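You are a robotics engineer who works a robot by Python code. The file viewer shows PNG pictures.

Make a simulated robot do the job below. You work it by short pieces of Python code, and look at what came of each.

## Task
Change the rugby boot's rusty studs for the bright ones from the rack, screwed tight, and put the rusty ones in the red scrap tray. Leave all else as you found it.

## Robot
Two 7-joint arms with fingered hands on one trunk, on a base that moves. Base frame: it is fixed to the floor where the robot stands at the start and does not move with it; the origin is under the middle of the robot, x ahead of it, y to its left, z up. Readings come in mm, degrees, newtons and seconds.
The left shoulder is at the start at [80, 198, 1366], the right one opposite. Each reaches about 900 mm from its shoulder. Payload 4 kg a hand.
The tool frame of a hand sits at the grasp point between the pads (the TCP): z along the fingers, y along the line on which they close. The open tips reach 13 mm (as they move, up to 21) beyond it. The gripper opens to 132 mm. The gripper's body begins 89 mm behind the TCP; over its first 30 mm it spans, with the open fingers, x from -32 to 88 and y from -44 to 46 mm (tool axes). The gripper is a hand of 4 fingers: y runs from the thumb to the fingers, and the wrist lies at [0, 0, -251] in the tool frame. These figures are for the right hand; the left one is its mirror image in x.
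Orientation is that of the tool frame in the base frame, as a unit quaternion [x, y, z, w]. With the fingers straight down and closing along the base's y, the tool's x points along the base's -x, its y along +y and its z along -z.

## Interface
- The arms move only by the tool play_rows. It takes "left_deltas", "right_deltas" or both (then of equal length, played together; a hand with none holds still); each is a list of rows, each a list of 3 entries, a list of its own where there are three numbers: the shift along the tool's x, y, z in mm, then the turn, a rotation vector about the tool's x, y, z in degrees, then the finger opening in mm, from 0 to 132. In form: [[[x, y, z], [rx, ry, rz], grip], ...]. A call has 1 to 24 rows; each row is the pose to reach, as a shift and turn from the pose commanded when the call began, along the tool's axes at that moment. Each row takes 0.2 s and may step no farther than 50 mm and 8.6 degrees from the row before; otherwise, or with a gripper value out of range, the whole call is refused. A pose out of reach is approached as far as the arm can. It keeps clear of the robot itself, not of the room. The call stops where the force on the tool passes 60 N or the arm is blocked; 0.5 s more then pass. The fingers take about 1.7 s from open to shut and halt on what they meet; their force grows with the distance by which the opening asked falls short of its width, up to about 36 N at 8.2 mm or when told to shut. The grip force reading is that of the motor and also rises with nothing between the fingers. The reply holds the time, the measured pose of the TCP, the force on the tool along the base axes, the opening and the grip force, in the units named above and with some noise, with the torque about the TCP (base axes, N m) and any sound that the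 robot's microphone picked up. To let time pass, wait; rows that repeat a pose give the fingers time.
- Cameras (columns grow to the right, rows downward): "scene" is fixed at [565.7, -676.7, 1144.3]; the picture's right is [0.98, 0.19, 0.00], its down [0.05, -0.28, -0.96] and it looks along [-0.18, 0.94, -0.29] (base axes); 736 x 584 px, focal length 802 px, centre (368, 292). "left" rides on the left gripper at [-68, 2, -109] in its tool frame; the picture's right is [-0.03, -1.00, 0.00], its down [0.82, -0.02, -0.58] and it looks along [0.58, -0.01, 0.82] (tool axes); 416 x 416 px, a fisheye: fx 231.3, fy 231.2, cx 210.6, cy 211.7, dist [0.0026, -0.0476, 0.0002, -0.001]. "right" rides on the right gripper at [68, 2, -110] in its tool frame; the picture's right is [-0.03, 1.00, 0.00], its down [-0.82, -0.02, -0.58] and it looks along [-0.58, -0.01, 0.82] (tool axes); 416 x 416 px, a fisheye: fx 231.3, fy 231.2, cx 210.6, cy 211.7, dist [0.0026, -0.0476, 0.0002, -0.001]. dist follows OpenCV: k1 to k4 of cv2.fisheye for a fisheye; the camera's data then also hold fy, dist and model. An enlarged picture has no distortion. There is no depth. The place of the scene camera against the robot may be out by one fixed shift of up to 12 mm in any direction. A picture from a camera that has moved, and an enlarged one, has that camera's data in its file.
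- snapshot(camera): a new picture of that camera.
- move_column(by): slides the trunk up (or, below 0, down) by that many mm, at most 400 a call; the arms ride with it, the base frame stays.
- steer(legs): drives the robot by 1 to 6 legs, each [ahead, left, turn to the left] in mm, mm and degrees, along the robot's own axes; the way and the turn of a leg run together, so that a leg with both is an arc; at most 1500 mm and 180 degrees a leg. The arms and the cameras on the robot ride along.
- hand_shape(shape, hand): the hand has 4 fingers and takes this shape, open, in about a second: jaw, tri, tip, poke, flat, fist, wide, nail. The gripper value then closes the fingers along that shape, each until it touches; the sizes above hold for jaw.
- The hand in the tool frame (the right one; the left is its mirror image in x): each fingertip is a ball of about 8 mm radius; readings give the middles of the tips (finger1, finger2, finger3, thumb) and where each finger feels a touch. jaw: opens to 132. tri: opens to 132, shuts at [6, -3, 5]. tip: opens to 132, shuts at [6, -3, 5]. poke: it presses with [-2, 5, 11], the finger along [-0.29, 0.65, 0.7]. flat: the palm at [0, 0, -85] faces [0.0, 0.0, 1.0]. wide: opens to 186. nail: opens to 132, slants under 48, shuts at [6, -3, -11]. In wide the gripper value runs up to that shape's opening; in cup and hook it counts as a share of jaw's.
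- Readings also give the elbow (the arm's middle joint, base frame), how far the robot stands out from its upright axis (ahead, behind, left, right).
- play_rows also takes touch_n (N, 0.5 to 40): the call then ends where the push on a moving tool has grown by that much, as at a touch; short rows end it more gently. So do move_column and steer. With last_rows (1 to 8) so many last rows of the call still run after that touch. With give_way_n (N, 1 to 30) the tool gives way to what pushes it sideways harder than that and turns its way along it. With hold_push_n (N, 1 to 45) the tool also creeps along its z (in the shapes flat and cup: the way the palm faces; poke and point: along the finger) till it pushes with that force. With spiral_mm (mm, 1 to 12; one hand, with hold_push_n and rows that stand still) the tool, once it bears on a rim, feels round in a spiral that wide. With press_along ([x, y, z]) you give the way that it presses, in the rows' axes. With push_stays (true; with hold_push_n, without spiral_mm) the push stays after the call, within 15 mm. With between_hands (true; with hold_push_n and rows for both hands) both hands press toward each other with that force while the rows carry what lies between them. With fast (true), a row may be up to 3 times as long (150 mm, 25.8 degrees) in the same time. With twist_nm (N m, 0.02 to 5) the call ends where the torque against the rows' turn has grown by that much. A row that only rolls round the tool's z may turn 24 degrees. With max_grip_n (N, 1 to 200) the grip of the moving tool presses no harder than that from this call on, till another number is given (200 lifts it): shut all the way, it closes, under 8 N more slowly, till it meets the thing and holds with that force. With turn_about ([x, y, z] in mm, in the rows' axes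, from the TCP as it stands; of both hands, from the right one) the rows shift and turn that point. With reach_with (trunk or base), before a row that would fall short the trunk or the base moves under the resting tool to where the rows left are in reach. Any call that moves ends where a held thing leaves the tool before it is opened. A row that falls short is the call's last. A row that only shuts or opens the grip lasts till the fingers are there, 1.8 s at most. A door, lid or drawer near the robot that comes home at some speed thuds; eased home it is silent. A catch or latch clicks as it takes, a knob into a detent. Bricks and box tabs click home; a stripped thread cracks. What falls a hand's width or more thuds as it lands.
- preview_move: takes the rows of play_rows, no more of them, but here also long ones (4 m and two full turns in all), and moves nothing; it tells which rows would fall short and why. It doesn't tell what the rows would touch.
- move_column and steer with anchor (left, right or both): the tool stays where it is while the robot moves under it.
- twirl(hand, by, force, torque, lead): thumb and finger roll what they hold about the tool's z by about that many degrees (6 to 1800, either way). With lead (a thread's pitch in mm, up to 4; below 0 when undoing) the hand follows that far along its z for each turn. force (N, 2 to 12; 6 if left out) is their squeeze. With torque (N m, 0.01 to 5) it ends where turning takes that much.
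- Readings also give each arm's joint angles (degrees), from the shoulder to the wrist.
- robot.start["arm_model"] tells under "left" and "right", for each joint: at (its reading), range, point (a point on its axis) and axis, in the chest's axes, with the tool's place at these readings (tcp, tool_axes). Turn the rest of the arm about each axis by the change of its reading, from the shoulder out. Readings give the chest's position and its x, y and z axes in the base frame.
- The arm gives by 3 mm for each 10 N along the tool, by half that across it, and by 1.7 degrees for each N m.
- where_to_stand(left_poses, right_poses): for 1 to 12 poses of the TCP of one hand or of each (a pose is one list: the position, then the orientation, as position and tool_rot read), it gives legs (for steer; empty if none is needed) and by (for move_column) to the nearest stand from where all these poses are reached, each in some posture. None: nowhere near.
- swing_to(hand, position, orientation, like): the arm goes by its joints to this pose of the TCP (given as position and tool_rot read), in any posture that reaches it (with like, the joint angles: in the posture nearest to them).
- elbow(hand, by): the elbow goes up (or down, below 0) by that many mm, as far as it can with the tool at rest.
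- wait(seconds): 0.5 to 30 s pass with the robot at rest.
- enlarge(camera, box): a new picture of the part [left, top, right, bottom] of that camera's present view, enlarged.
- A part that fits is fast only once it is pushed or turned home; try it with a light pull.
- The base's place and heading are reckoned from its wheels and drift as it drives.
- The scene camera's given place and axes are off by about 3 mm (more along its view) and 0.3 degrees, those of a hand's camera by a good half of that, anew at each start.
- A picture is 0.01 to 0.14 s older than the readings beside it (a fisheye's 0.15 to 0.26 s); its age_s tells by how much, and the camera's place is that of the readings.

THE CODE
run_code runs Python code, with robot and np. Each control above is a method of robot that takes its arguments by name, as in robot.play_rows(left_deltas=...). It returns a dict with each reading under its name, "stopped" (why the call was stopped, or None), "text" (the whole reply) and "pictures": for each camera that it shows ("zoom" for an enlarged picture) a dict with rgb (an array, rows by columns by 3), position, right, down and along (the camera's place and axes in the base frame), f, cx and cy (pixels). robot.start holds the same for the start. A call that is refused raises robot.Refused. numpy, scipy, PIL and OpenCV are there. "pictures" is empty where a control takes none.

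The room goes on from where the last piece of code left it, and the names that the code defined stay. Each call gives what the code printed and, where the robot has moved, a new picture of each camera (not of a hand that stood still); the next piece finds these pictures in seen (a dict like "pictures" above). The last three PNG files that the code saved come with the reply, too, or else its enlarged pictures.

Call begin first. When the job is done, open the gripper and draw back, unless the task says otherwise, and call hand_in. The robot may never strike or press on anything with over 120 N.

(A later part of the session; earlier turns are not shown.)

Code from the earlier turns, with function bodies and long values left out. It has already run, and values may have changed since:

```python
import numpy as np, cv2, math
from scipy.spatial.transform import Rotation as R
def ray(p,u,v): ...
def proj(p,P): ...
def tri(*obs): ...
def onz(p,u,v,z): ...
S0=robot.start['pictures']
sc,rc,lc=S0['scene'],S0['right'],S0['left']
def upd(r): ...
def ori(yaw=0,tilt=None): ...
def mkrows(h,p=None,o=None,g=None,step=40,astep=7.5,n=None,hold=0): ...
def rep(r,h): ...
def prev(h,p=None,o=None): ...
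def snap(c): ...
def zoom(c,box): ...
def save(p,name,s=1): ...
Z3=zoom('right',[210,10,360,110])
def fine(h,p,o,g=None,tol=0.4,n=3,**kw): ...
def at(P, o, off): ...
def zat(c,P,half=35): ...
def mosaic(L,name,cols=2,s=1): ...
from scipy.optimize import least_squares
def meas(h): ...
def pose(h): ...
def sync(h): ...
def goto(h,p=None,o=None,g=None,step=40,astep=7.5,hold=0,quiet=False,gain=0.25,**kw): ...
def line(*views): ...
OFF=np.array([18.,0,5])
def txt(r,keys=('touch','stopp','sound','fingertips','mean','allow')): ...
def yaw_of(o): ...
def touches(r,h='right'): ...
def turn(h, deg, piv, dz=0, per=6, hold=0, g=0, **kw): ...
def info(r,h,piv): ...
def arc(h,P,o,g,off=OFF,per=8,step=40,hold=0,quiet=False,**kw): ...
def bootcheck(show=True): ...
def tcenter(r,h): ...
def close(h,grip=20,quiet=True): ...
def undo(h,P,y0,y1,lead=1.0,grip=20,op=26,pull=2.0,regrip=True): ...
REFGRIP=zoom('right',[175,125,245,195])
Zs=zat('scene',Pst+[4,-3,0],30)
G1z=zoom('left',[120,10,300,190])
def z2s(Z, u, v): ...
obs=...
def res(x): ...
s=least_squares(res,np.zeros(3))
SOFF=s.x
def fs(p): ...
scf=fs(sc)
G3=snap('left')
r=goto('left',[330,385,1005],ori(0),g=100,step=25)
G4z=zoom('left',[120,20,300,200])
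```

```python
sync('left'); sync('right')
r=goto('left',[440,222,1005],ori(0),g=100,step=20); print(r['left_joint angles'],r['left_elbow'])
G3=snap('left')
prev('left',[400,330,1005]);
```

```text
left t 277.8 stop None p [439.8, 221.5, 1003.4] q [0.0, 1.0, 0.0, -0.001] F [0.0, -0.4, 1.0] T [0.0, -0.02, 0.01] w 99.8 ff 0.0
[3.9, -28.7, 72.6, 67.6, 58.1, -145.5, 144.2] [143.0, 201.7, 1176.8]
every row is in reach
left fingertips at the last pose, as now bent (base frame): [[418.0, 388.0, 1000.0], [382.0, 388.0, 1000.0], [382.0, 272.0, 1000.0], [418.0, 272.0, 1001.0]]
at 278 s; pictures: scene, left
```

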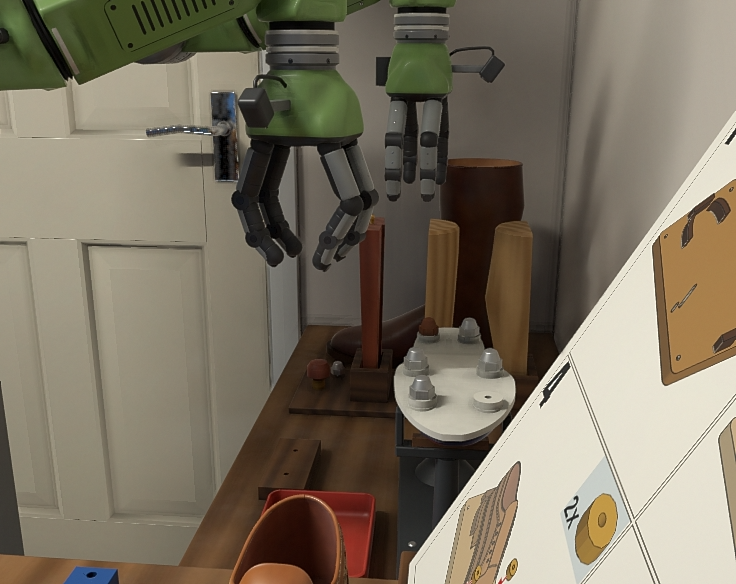

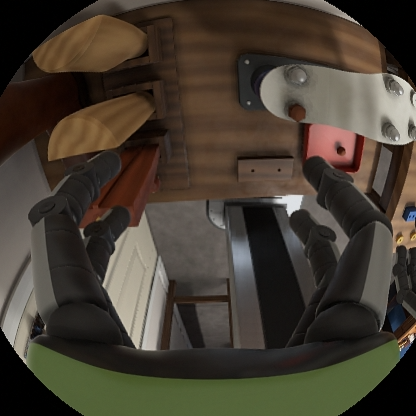

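```python
Hh1=zat('left',[465.4,127.9,862],30)
r=goto('left',[400,340,1010],ori(0),g=100,step=20); print(r['left_joint angles'],r['left_elbow'])
prev('left',[340,420,1010]); prev('left',[300,480,1010])
save(Hh1,'a.png',1.5)
```

```text
left t 279.8 stop None p [401.0, 341.3, 1010.3] q [0.0, 1.0, -0.001, -0.001] F [0.4, 0.0, -0.4] T [-0.01, 0.02, -0.02] w 99.8 ff 0.1
[24.2, -31.3, 74.0, 69.1, 58.6, -146.0, 124.3] [129.2, 216.1, 1183.6]
every row is in reach
left fingertips at the last pose, as now bent (base frame): [[358.0, 478.0, 1005.0], [322.0, 478.0, 1004.0], [322.0, 362.0, 1004.0], [358.0, 362.0, 1005.0]]
every row is in reach
left fingertips at the last pose, as now bent (base frame): [[318.0, 538.0, 1005.0], [282.0, 538.0, 1004.0], [282.0, 422.0, 1004.0], [318.0, 422.0, 1005.0]]
at 280 s; pictures: scene, left, a.png
```

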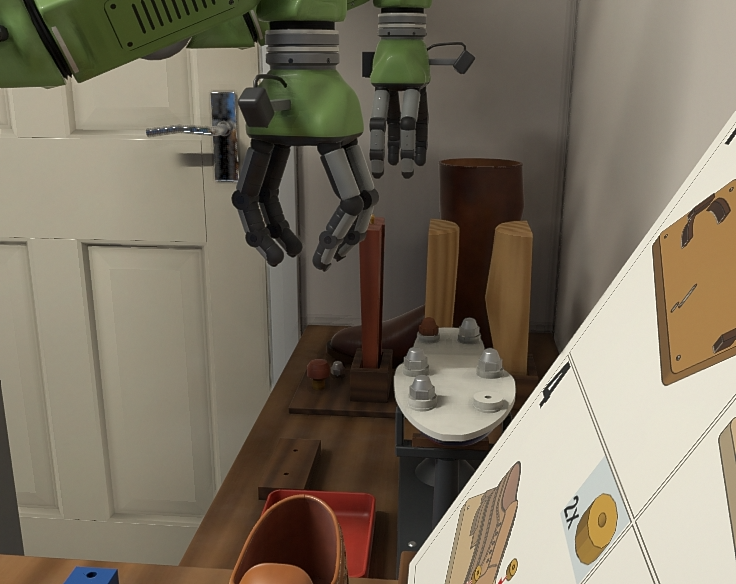

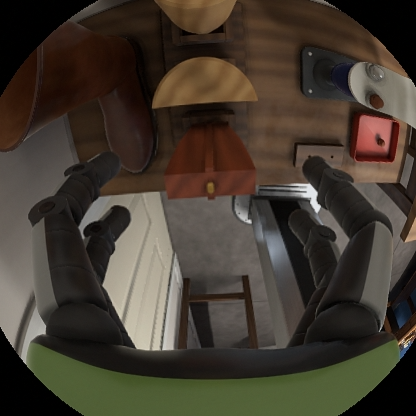

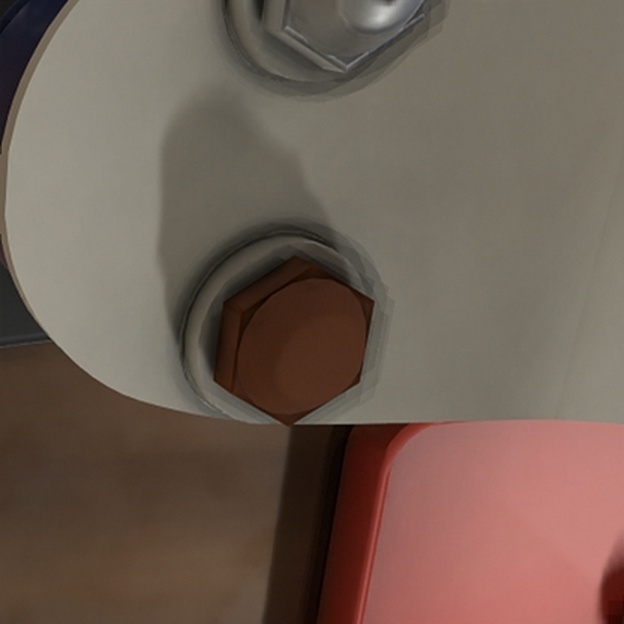

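```python
r=goto('left',[340,420,1010],ori(0),g=100,step=20)
r=goto('left',[280,440,1000],ori(0),g=100,step=20); print(r['left_joint angles'],r['left_elbow'])
G5=snap('left'); G5z=zat('left',[306,378,705],70); save(G5z,'a.png',2)
r=arc('right',[430,40,970],ori(180),34,step=25)
SH=np.array([464.8,127.5,862])
print(r['right_joint angles'])
r=arc('right',SH+[0,0,70],ori(180),34,step=25)
print(r['right_joint angles'],r['right_elbow'])
Hh2=zat('right',SH,40); save(Hh2,'b.png',2)
```

```text
left t 281.3 stop None p [341.8, 419.7, 1010.1] q [0.0, 1.0, -0.001, -0.001] F [-1.4, 0.1, -0.5] T [-0.02, 0.0, -0.01] w 99.8 ff 0.1
left t 282.5 stop None p [281.8, 438.8, 1000.6] q [0.0, 1.0, -0.001, 0.0] F [0.7, 0.0, 0.6] T [-0.04, 0.01, 0.02] w 99.8 ff 0.1
[50.5, -38.5, 71.3, 79.3, 59.1, -146.5, 98.5] [93.1, 210.6, 1174.3]
yaw -179.7 piv [431.7  41.5 973.9] F [ 0.2  0.  -0.1] Tz 0.030 w 33.1 ff 0.0 None  
[-35.5, -17.0, 67.4, 54.8, 131.4, 132.6, -103.5]
yaw -179.7 piv [465.8 127.6 934.9] F [-0.2 -0.4  0. ] Tz -0.013 w 33.3 ff 0.2 None  
[-41.4, 7.8, 47.1, 42.1, 139.5, 119.6, -89.6] [214.0, -77.8, 1187.9]
at 288 s; pictures: scene, right, left, a.png, b.png
```

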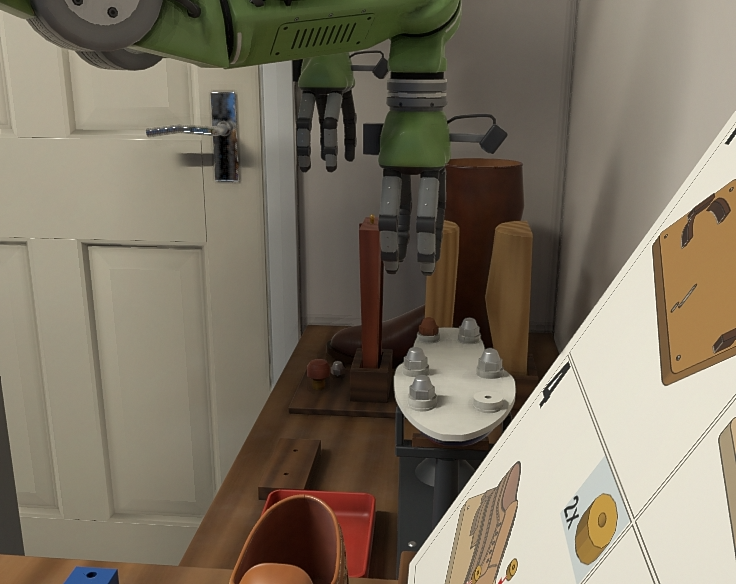

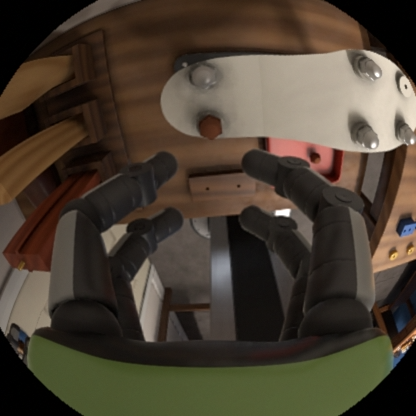

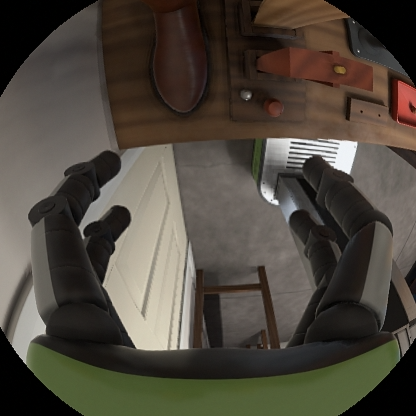

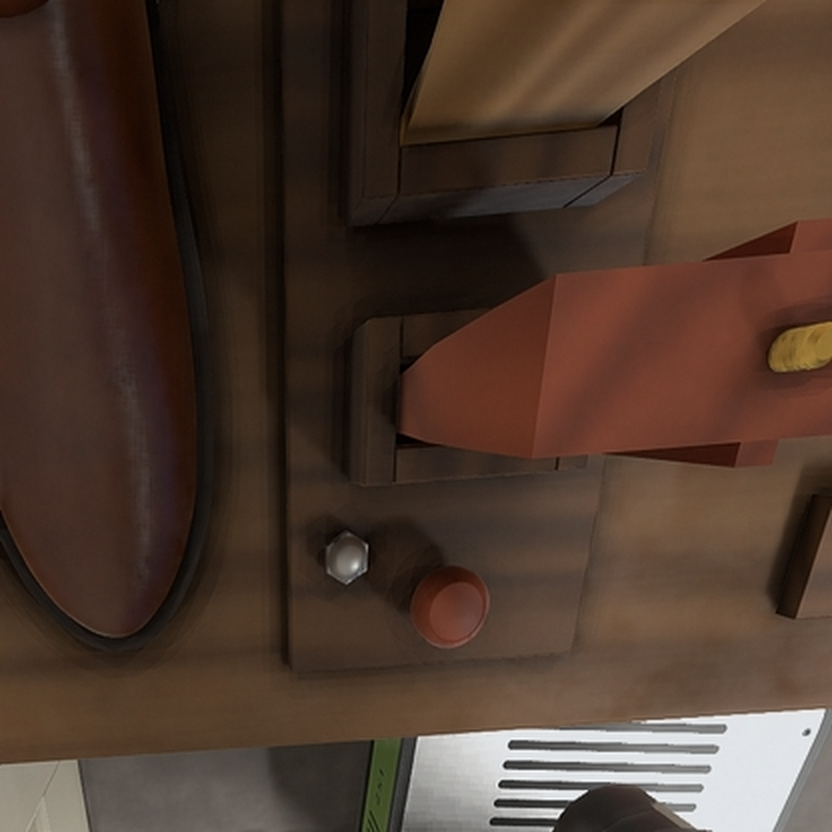

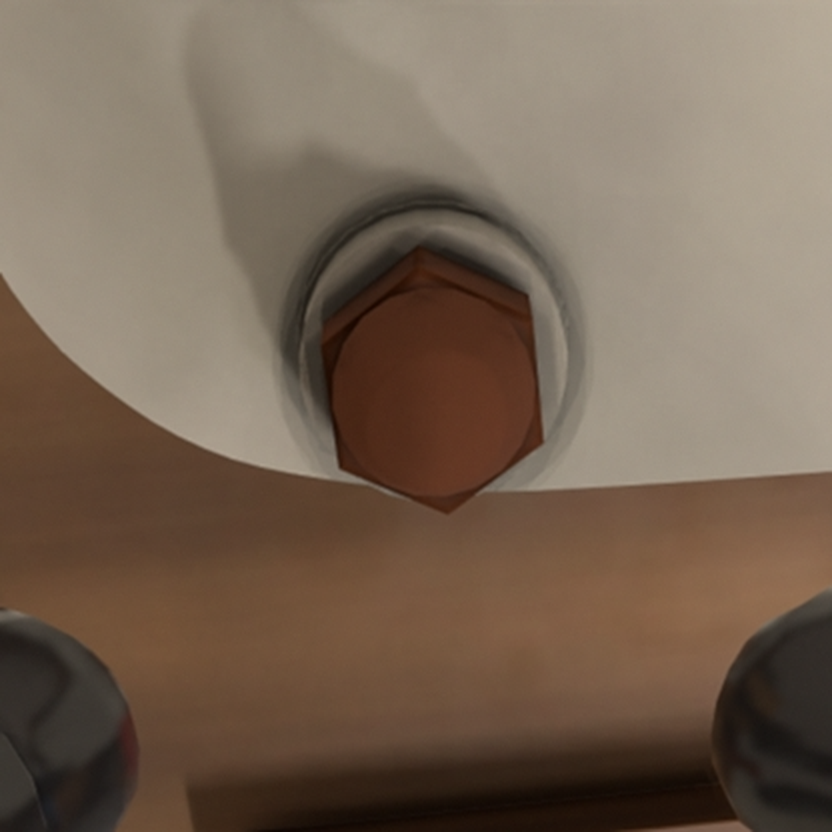

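```python
def fithex(p,c,rad=10.5):
    c=np.array(c,float)
    def f(z):
        P=np.array([onz(p,*q,z) for q in c]); m=P.mean(0); return np.linalg.norm(P-m,axis=1).mean(),m,P
    z0=p['position'][2]-100; r0=f(z0)[0]; z=p['position'][2]-100*rad/r0
    rr,m,P=f(z); d=P-m; a=np.degrees(np.angle(np.exp(6j*np.arctan2(d[:,1],d[:,0])).mean())/6)%60
    print('hex centre',m,'corner angle %.1f'%a,'radii',np.linalg.norm(d,axis=1)); return m,a
c1=np.array([(241,311),(316,265),(374,299),(360,384),(289,426),(232,397)])/1.5
c2=np.array([(322,344),(416,273),(530,321),(544,441),(449,513),(339,467)])/2
fithex(Hh1,c1); fithex(Hh2,c2); print(tri((Hh1,*c1.mean(0)),(Hh2,*c2.mean(0))))
r=arc('right',SH+[0,0,25],ori(185),30,step=10,touch_n=3)
Hh3=zat('right',SH,40); save(Hh3,'b.png',2)
```

```text
hex centre [467.4 126.3 867.5] corner angle 6.2 radii [10.7 10.4 10.5 10.5 10.3 10.5]
hex centre [469.8 126.8 861. ] corner angle 6.0 radii [10.6 10.2 10.4 10.7 10.5 10.6]
(array([469.2, 126.3, 865.8]), array([2., 2.]))
yaw -174.7 piv [465.3 126.8 889.9] F [ 0.1  0.2 -0.6] Tz 0.017 w 30.1 ff 0.1 None
at 290 s; pictures: scene, right, b.png
```

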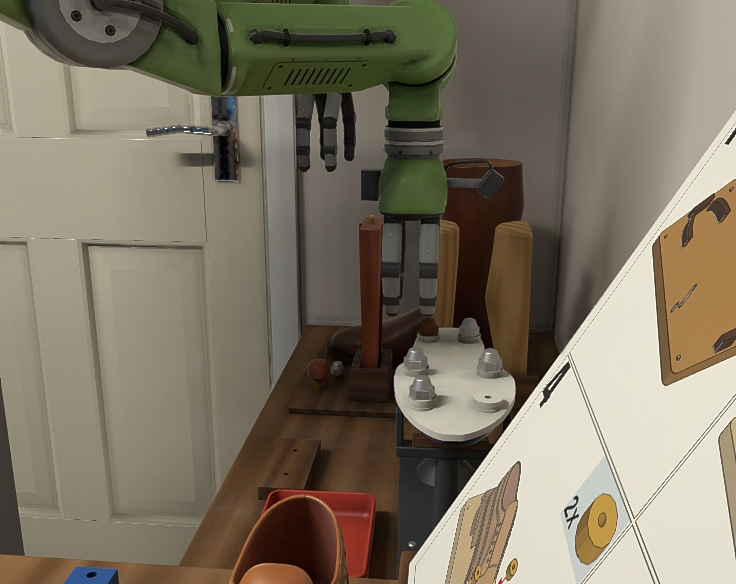

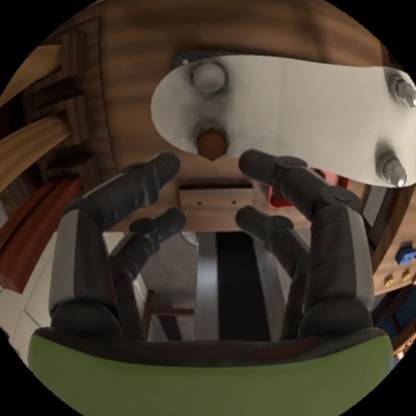

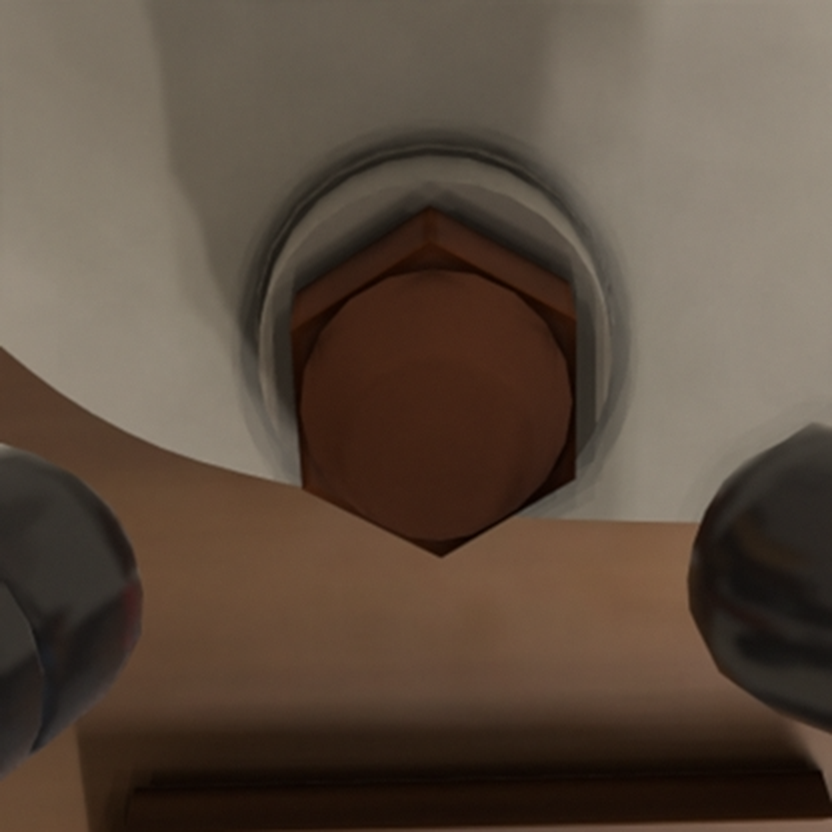

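```python
def camframe(p): return np.array([p['right'],p['down'],p['along']])
def toolrot_from_cam(p,h):
    s=1 if h=='right' else -1
    Mc=CAMT[h]  # rows: cam axes in tool frame
    return camframe(p).T@Mc
# camera axes in tool frame from the start picture
CAMT={h:camframe(S0[h])@R.from_quat(robot.start[h+'_tool_rot']).as_matrix() for h in ('left','right')}
def rel(p,P,h='right'):
    return CAMT[h].T@(camframe(p)@(P-p['position']))
cg=np.array([(222,418),(417,312),(593,419),(602,636),(409,731),(229,635)])/2
mg,_=fithex(REFGRIP,cg); RG=rel(REFGRIP,mg); print('ref grip rel cam',RG,'-> tool',RG+[68,2,-110])
c3=np.array([(292,332),(432,243),(578,319),(577,479),(441,557),(302,489)])/2
m3,a3=fithex(Hh3,c3); d=rel(Hh3,m3)-RG; print('needed tool shift',d)
pm,om=meas('right'); pc,oc=pose('right')
print('by measured',pm+om.apply(OFF+d),'by commanded',pc+oc.apply(OFF+d))
```

```text
hex centre [540.7 -69.  974.1] corner angle 23.3 radii [10.4 10.6 10.  10.7 10.8 10.5]
ref grip rel cam [-51.   -1.8 112.1] -> tool [17.   0.2  2.1]
hex centre [468.5 126.8 864.4] corner angle 5.9 radii [10.5 10.4 10.6 10.5 10.4 10.6]
needed tool shift [ 2.8  1.6 27.5]
by measured [468.4 125.5 862.4] by commanded [467.8 126.  860. ]
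at 290 s; pictures: none, as the robot has not moved
```

```python
PH=np.array([468.0,126.0,861.0])
r=arc('right',PH+[0,0,15],ori(186),28,step=5,touch_n=3)
r=arc('right',PH,ori(186),28,step=1.5,touch_n=2.5)
r=close('right',10,quiet=False)
Hh4=zoom('right',[175,125,245,195]); mosaic([REFGRIP,Hh4],'a.png',s=1.7)
```

```text
yaw -174.3 piv [468.4 126.9 877.1] F [-0.4 -0.5  0. ] Tz 0.018 w 28.3 ff 0.1 None  
yaw -173.7 piv [468.  125.5 862.2] F [ 0.2 -0.1 -0.1] Tz -0.048 w 28.3 ff 0.0 None  
yaw -173.7 piv [466.6 126.8 862.6] F [0.3 0.5 0.1] Tz 0.002 w 9.7 ff 9.7 [[17.3, 8.9, 4.5], None, None, [17.4, -9.5, 4.6]]
at 295 s; pictures: scene, right, a.png
```

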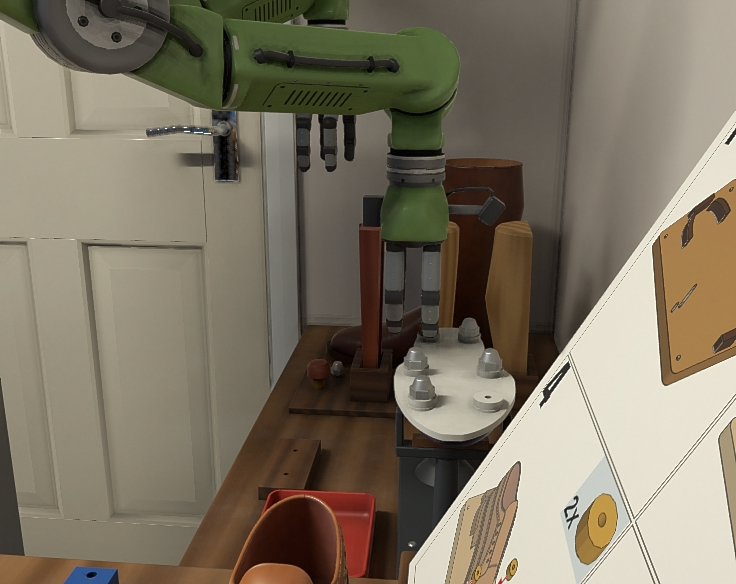

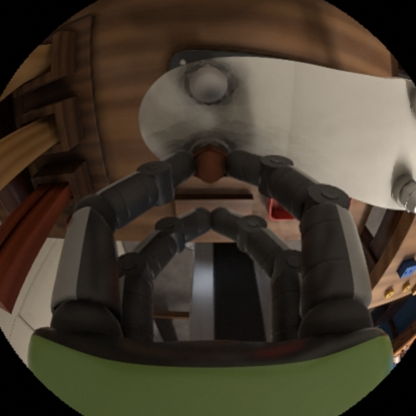

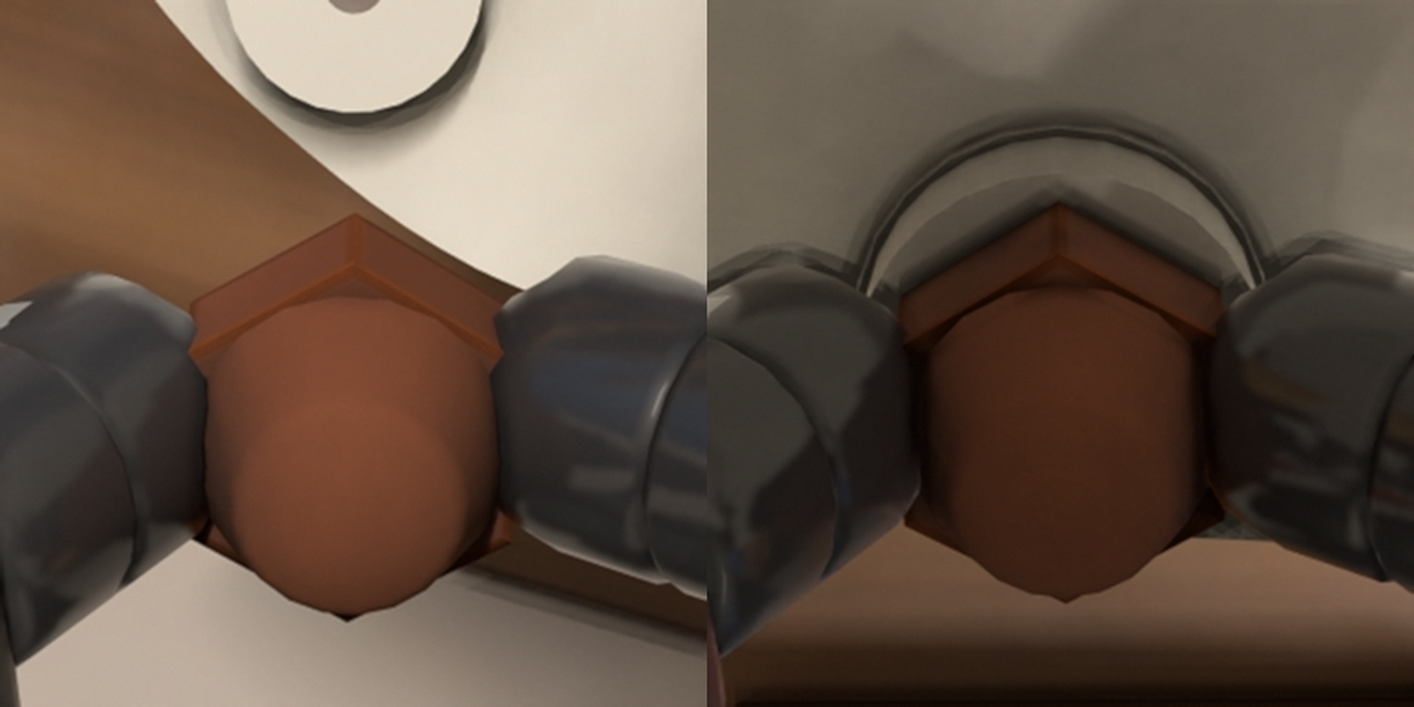

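```python
r=close('right',27,quiet=False)
for y in (191,196,201,206,211,216):
    r=arc('right',PH,ori(y),0,per=2.5,hold=2,twist_nm=0.5)
    if r['stopped']: break
Hh4=zoom('right',[175,125,245,195]); save(Hh4,'a.png',1.5); bootcheck(False)
```

```text
yaw -173.7 piv [466.6 126.7 862.3] F [0.3 1.7 0.2] Tz 0.010 w 9.6 ff 27.3 [[18.3, 9.8, 5.2], None, None, [18.3, -8.3, 5.8]]  
yaw -169.2 piv [467.3 126.8 861.2] F [-1.3  1.4 -0. ] Tz -0.130 w 9.7 ff 27.4 [[18.9, 8.7, 5.0], None, None, [18.2, -8.7, 5.5]]  
yaw -164.4 piv [467.7 126.9 862.2] F [-2.4  1.2 -0.2] Tz -0.183 w 9.7 ff 27.0 [[19.0, 8.8, 3.2], None, None, [19.5, -9.1, 4.8]]  
yaw -159.3 piv [467.5 126.9 862.6] F [-1.3  2.9  0.1] Tz -0.226 w 9.7 ff 27.3 [[18.6, 9.1, 3.2], None, None, [19.4, -8.7, 4.9]]  
yaw -154.0 piv [468.3 126.4 863.4] F [-0.3  2.3 -0.4] Tz -0.139 w 9.7 ff 26.8 [[19.1, 9.1, 3.8], None, None, [19.6, -8.3, 4.3]]  
yaw -149.1 piv [468.5 126.6 862.6] F [ 0.4  1.1 -0.2] Tz -0.093 w 9.8 ff 27.0 [[18.5, 9.1, 3.8], None, None, [18.2, -8.5, 5.0]]  
yaw -144.1 piv [467.8 128.4 862.1] F [0.6 2.1 0. ] Tz 0.036 w 9.9 ff 27.7 [[17.7, 9.2, 4.1], None, None, [17.9, -9.8, 4.8]]  
[('frontb', 0.75, 0.0, 0.78), ('midn', 0.25, 0.25, 0.62), ('heelL', -0.5, 0.25, 0.93), ('toe', 1.25, 0.0, 1.0), ('stand', 0.0, 0.0, 0.99)] (1 px = 0.8 mm)
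at 303 s; pictures: scene, right, a.png
```

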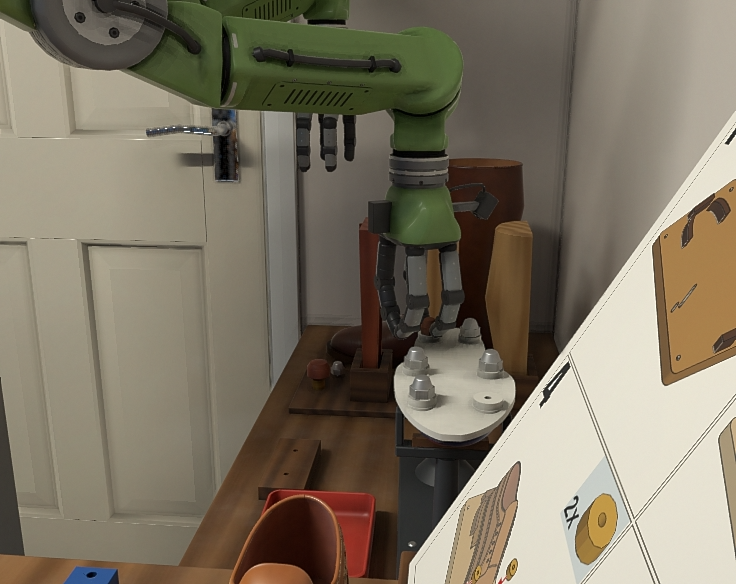

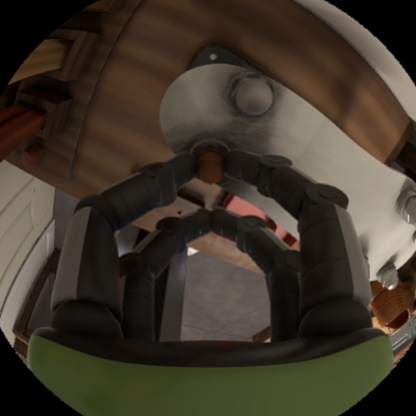

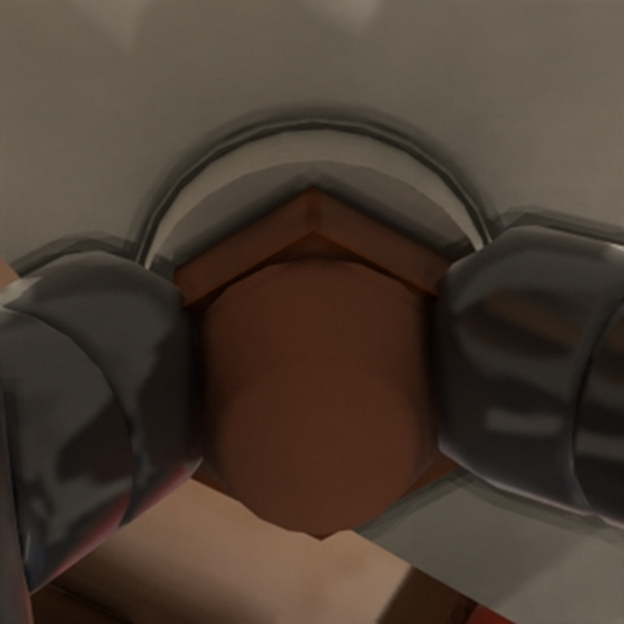

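```python
tot=30; ims=[]; PH[:]=[468.0,126.8,861.3]
for i in range(8):
    r,fz=undo('right',PH,156,216,lead=0.8); tot+=60
    if i%4==3: ims.append(zoom('scene',[400,295,460,355]))
    if fz is None or fz>-1.2: break
print('total',tot)
if not ims: ims.append(zoom('scene',[400,295,460,355]))
mosaic(ims[-4:],'a.png'); bootcheck(False)
```

```text
yaw -144.1 piv [467.9 128.6 861.9] F [-0.4 -0.4 -0. ] Tz -0.038 w 8.0 ff 19.9 [[18.7, 10.0, 5.0], None, None, [17.3, -7.7, 4.0]]  
   centre [468.5 126.8 862.4] [468.5 127.7 862.4] f0 -0.03 fz -4.69 P [468.2 126.9 861.4]
yaw -143.4 piv [467.4 126.7 861.8] F [-1.4  2.1  0. ] Tz -0.026 w 7.3 ff 19.9 [[18.8, 10.6, 3.8], None, None, [19.3, -8.1, 4.8]]  
   centre [468.8 126.  863. ] [468.9 126.4 862.5] f0 0.02 fz -2.88 P [468.4 126.7 861.6]
yaw -143.6 piv [468.7 129.2 863. ] F [-0.5  2.1  0. ] Tz -0.056 w 10.0 ff 20.4 [[18.7, 8.4, 4.3], None, None, [17.4, -9.5, 3.9]]  
   centre [469.8 125.8 863.3] [468.4 129.6 863.9] f0 0.02 fz -3.42 P [468.6 127.  861.7]
yaw -143.9 piv [468.1 129.  862. ] F [-2.1  1.1  0. ] Tz -0.028 w 9.4 ff 20.1 [[18.8, 10.5, 3.6], None, None, [17.6, -8.7, 5.0]]  
   centre [469.4 126.  862.8] [468.8 128.4 862.7] f0 0.01 fz -3.81 P [468.7 127.1 861.8]
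yaw -143.5 piv [467.5 126.9 863.1] F [-1.3  2.7  0.2] Tz -0.043 w 9.4 ff 19.8 [[18.6, 10.2, 3.4], None, None, [18.3, -9.5, 4.6]]  
   centre [467.7 126.4 862.8] [468.  126.9 864.1] f0 0.23 fz -3.1 P [468.5 126.9 862. ]
yaw -143.7 piv [469.1 127.7 862.3] F [-1.   0.2 -0.5] Tz -0.033 w 8.7 ff 20.2 [[18.6, 9.9, 4.2], None, None, [18.1, -9.5, 4.9]]  
   centre [468.9 126.8 861.4] [469.5 127.8 862.7] f0 -0.48 fz -3.26 P [468.7 127.1 862.1]
yaw -143.5 piv [468.6 128.  863.3] F [-2.8  2.9  0.8] Tz -0.032 w 9.4 ff 20.1 [[19.0, 10.7, 3.9], None, None, [18.2, -8.7, 5.5]]  
   centre [469.5 126.5 863.9] [469.6 127.6 863.6] f0 0.81 fz 0.11 P [469.  127.1 862.2]
total 450
[('frontb', 0.25, 0.0, 0.77), ('midn', 0.25, 0.25, 0.62), ('heelL', 0.0, 0.25, 0.92), ('toe', 0.5, 0.0, 1.0), ('stand', 0.0, 0.0, 0.99)] (1 px = 0.8 mm)
at 369 s; pictures: scene, a.png
```

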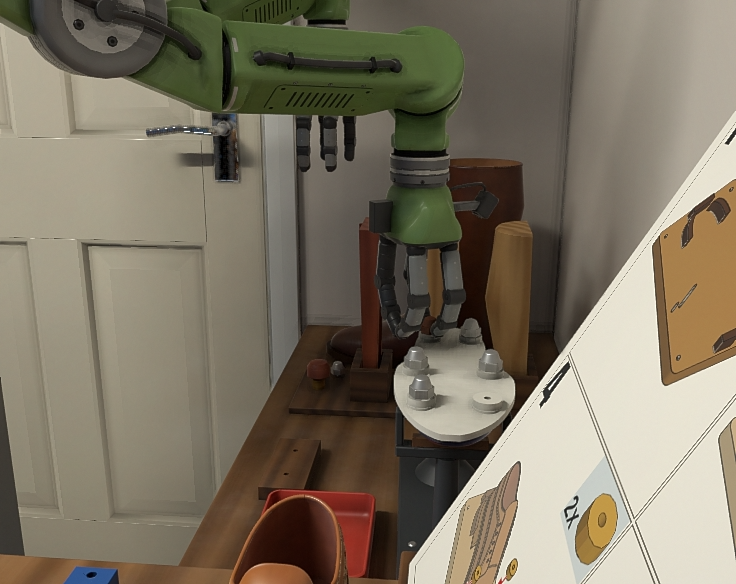

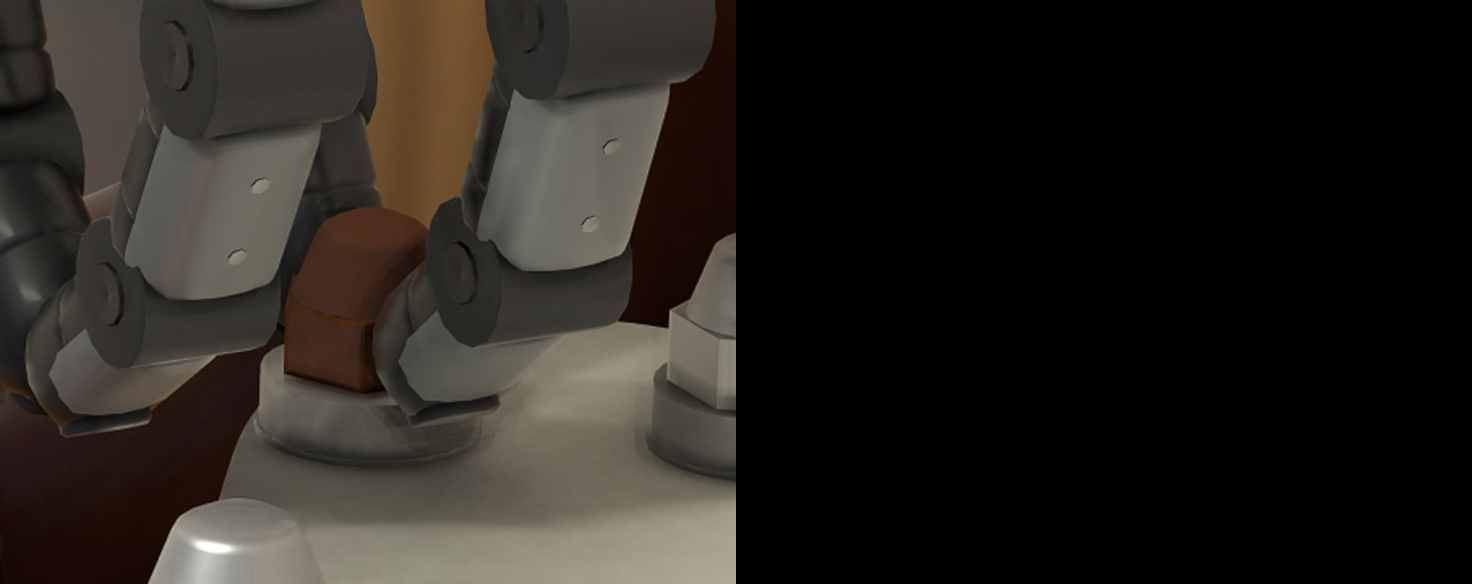

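```python
a=zoom('scene',[400,295,460,355])
r=arc('right',PH+[0,0,3.5],None,0,step=0.75,hold=3)
b=zoom('scene',[400,295,460,355]); mosaic([a,b],'a.png')
```

```text
yaw -143.6 piv [467.8 127.4 864.3] F [-0.2  3.8 -2.5] Tz -0.047 w 9.0 ff 20.0 [[19.6, 10.8, 4.3], None, None, [18.3, -8.4, 4.6]]
at 371 s; pictures: scene, a.png
```

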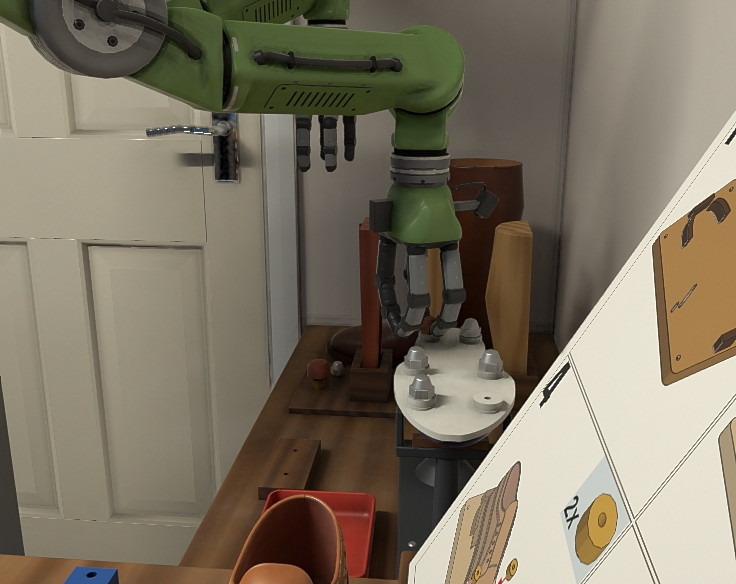

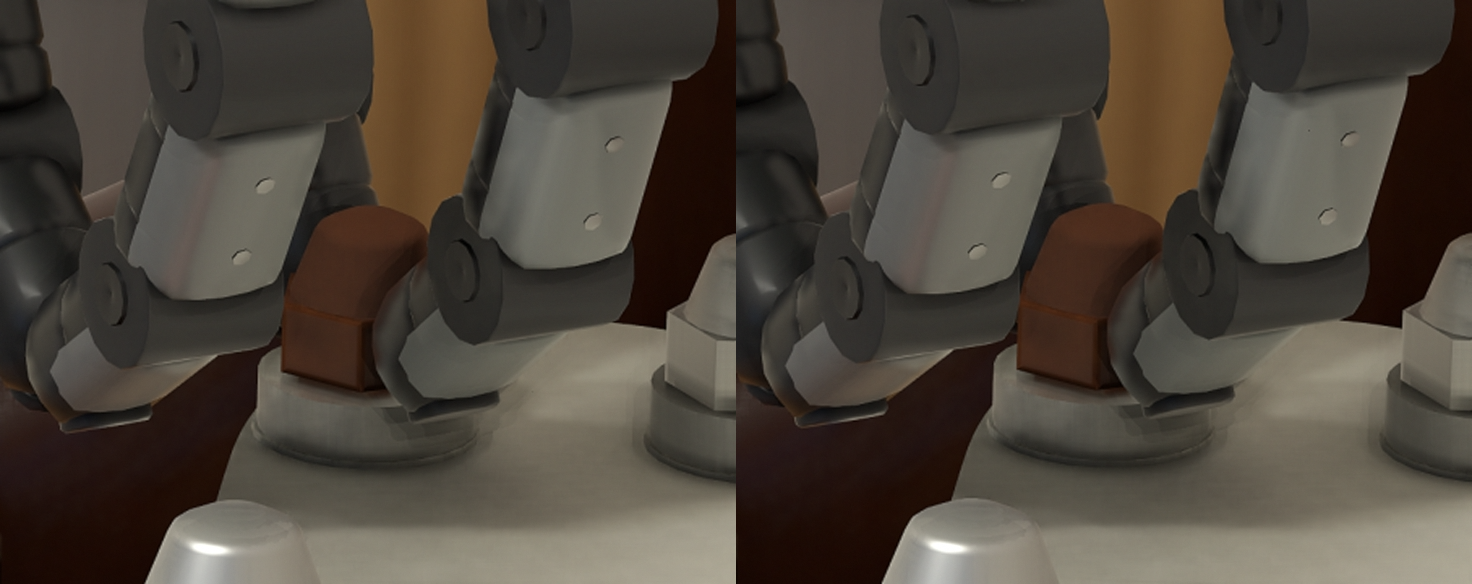

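```python
arc('right',PH,None,0,quiet=True)
def undo(h,P,y0,y1,lead=0.8,grip=20,op=26,test=True):
    arc(h,None,None,op,hold=3,quiet=True)
    r=arc(h,P,ori(y0),op,touch_n=6,quiet=True)
    if r['stopped']: print(info(r,h,OFF)); return r,None
    r=close(h,grip); c0=tcenter(r,h)
    if c0 is None: print(info(r,h,OFF)); return r,None
    P[2]+=lead*(y1-y0)/360
    r=arc(h,P,ori(y1),0,hold=2,twist_nm=0.4); c1=tcenter(r,h)
    if r['stopped'] or c1 is None: return r,None
    fz=-9
    if test:
        for pull in (2,3.2,4.5,6):
            r=arc(h,P+[0,0,pull],None,0,step=1,hold=3,quiet=True)
            fz=r[h+'_mean force'][2]
            if fz<-1.2: break
        if fz<-1.2: arc(h,P,None,0,quiet=True)
        print('   pull',pull,'fz',fz)
    P[:2]+=0.2*((c0+c1)[:2]/2-P[:2])
    return r,fz
ims=[]
for i in range(13):
    r,fz=undo('right',PH,156,216,test=(i%3==2)); tot+=60
    if i%4==0: ims.append(zoom('scene',[400,295,460,355]))
    if fz is None or fz>-1.2: break
print('total',tot,PH)
mosaic(ims[-4:],'a.png'); bootcheck(False)
```

```text
yaw -143.6 piv [467.7 127.2 862.9] F [-1.9  3.1  0.2] Tz -0.025 w 7.9 ff 19.5 [[18.9, 9.9, 4.8], None, None, [18.6, -9.0, 5.3]]  
yaw -143.6 piv [467.8 127.9 861.4] F [-1.6  3.4 -0.3] Tz 0.004 w 9.4 ff 20.1 [[18.6, 10.2, 4.2], None, None, [18.4, -9.4, 5.4]]  
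yaw -143.5 piv [467.5 126.9 863.4] F [-2.   3.4  0.2] Tz -0.041 w 7.6 ff 19.9 [[18.7, 10.7, 4.5], None, None, [18.5, -8.0, 5.1]]  
   pull 2 fz -3.46
yaw -143.7 piv [469.  127.  861.5] F [-1.9  4.6 -0.6] Tz -0.028 w 8.5 ff 19.8 [[18.7, 9.2, 3.9], None, None, [19.7, -9.1, 5.4]]  
yaw -143.7 piv [467.2 127.9 862.3] F [-0.4  1.5  0.2] Tz -0.035 w 10.2 ff 20.5 [[19.3, 8.8, 4.5], None, None, [19.2, -8.6, 4.1]]  
yaw -143.7 piv [468.6 127.  862.6] F [-1.4  3.8  0.1] Tz -0.040 w 6.9 ff 19.8 [[18.7, 9.3, 5.1], None, None, [18.5, -9.3, 5.0]]  
   pull 2 fz -3.16
yaw -143.5 piv [467.6 127.6 863.6] F [-2.   2.7 -0. ] Tz 0.009 w 7.9 ff 20.0 [[18.9, 10.0, 3.1], None, None, [19.2, -7.7, 5.2]]  
yaw -143.7 piv [468.9 126.4 863.2] F [-1.7  2.3  0.6] Tz -0.042 w 8.3 ff 19.4 [[19.2, 8.7, 5.6], None, None, [17.1, -9.4, 5.3]]  
yaw -143.6 piv [468.4 127.4 862.7] F [-2.1  4.1  0.3] Tz -0.011 w 9.4 ff 19.9 [[19.1, 9.2, 4.5], None, None, [18.0, -9.9, 5.4]]  
   pull 2 fz -3.77
yaw -144.0 piv [468.6 127.6 861.2] F [-1.2  3.1 -0.3] Tz -0.039 w 9.8 ff 19.5 [[19.5, 8.8, 3.5], None, None, [18.3, -8.5, 5.1]]  
yaw -143.6 piv [469.4 127.8 862.7] F [ 0.3  4.2 -0. ] Tz -0.028 w 9.6 ff 19.8 [[18.9, 8.7, 3.4], None, None, [18.4, -9.2, 4.9]]  
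yaw -143.9 piv [468.4 127.8 863. ] F [-1.5  2.9  0.3] Tz -0.038 w 8.6 ff 19.8 [[19.0, 8.9, 3.5], None, None, [19.1, -9.3, 4.0]]  
   pull 2 fz -2.39
yaw -144.0 piv [469.4 128.7 863.4] F [-1.3  4.2 -0.3] Tz -0.064 w 8.5 ff 20.5 [[18.8, 9.5, 4.1], None, None, [19.6, -9.4, 4.5]]  
total 1230 [469.7 126.8 864. ]
[('frontb', 0.5, 0.0, 0.77), ('midn', 0.25, 0.25, 0.61), ('heelL', -0.25, 0.25, 0.93), ('toe', 1.0, 0.0, 1.0), ('stand', 0.0, 0.0, 0.99)] (1 px = 0.8 mm)
at 484 s; pictures: scene, a.png
```

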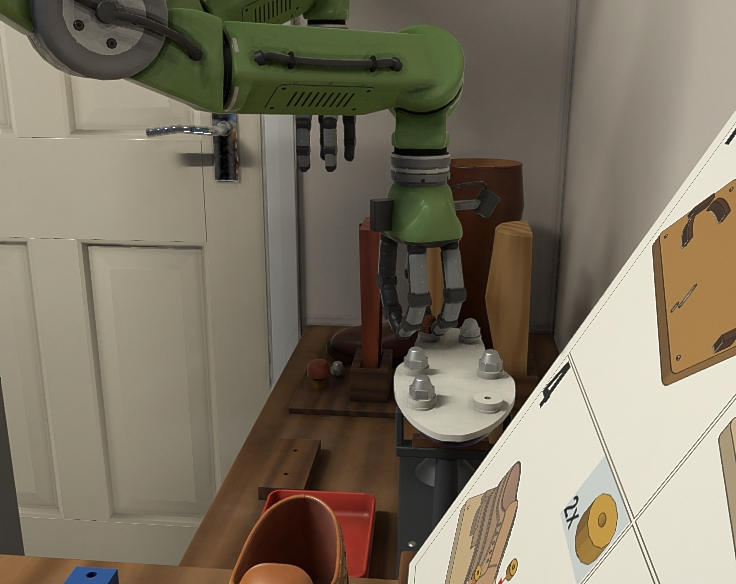

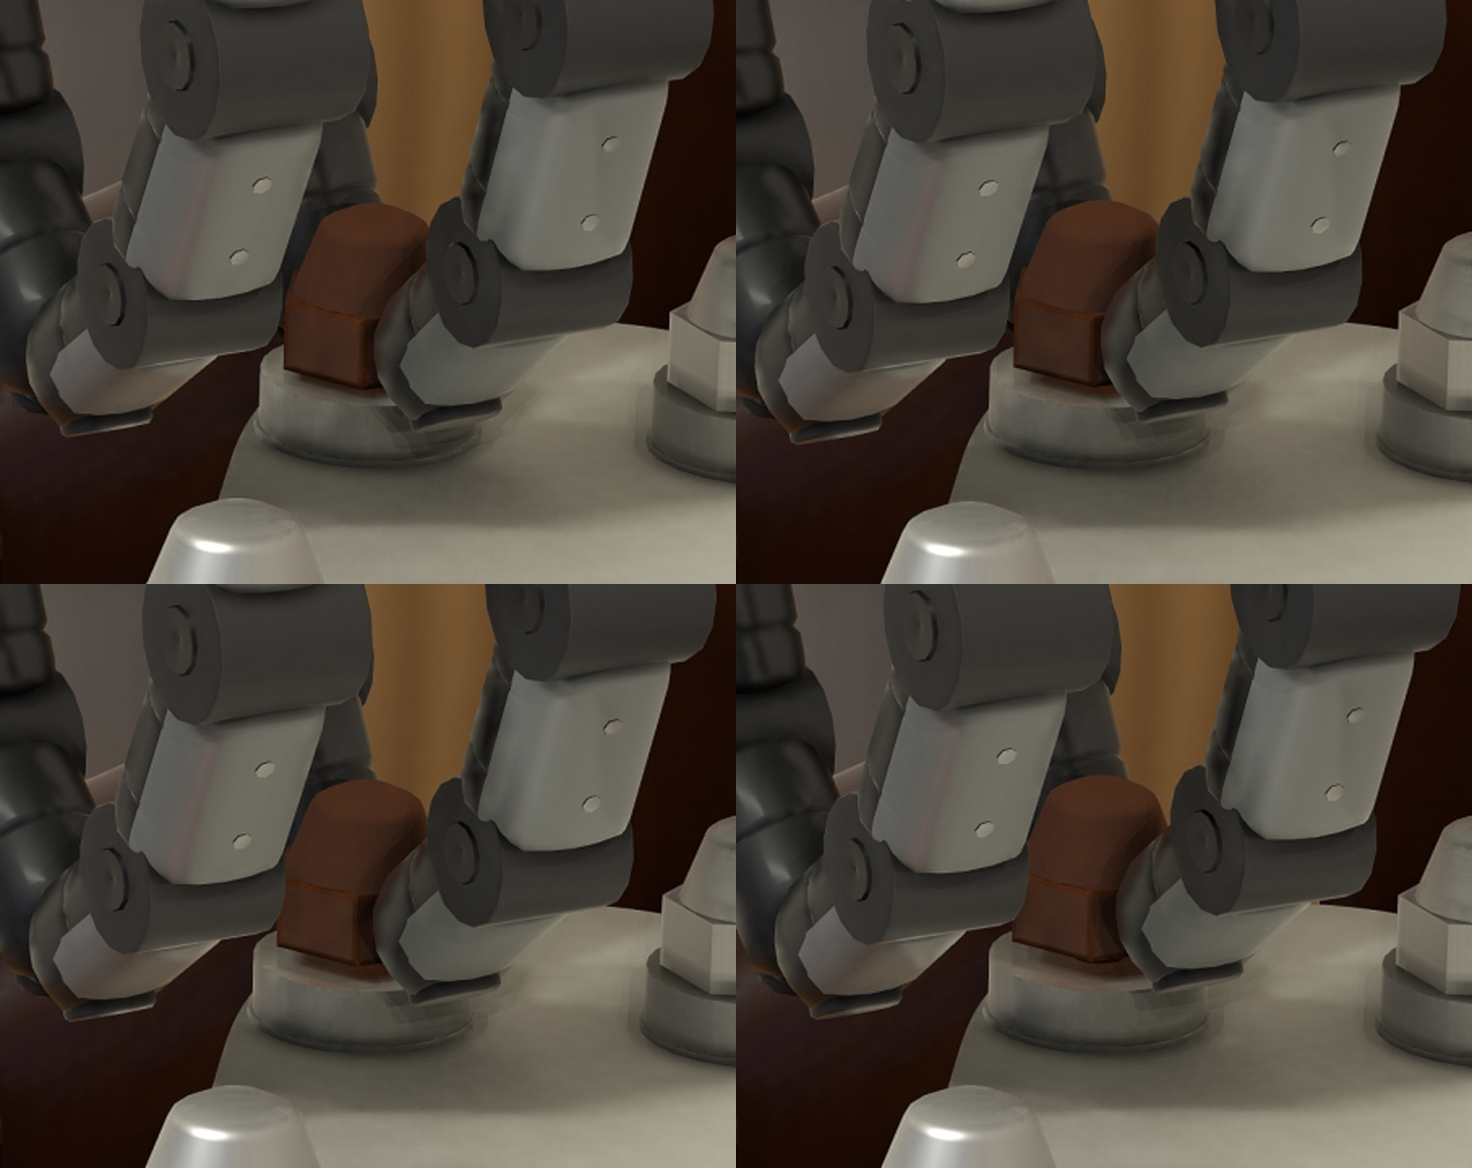

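```python
PH[1]+=0.6; ims=[]
for i in range(7):
    r,fz=undo('right',PH,156,216,test=True); tot+=60
    ims.append(zoom('scene',[400,295,460,355]))
    if fz is None or fz>-1.2: break
print('total',tot,PH)
mosaic(ims[-2:],'a.png'); bootcheck(False)
```

```text
yaw -143.6 piv [469.3 128.4 863.5] F [-1.2  3.1 -0.1] Tz -0.028 w 7.8 ff 20.2 [[19.6, 10.2, 3.7], None, None, [19.5, -8.0, 5.7]]  
   pull 3.2 fz -4.72
yaw -143.7 piv [469.5 128.1 863.5] F [-1.4  4.3  0. ] Tz -0.047 w 7.1 ff 20.2 [[18.6, 10.4, 4.3], None, None, [18.3, -8.6, 5.3]]  
   pull 2 fz -3.16
yaw -144.0 piv [469.1 128.7 864. ] F [-0.9  5.   0.3] Tz -0.043 w 6.5 ff 19.8 [[18.5, 10.3, 4.1], None, None, [18.9, -8.7, 4.9]]  
   pull 3.2 fz -1.51
yaw -143.9 piv [469.9 126.9 864.1] F [-2.6  2.1  0.7] Tz -0.018 w 8.4 ff 20.2 [[18.2, 10.2, 4.1], None, None, [18.4, -9.0, 5.4]]  
   pull 6 fz -0.19
total 1470 [470.1 126.7 864.5]
[('frontb', 0.5, 0.0, 0.76), ('midn', 0.25, 0.25, 0.66), ('heelL', 0.0, 0.5, 0.83), ('toe', 0.5, 0.0, 1.0), ('stand', 0.0, 0.0, 0.99)] (1 px = 0.8 mm)
at 529 s; pictures: scene, right, a.png
```

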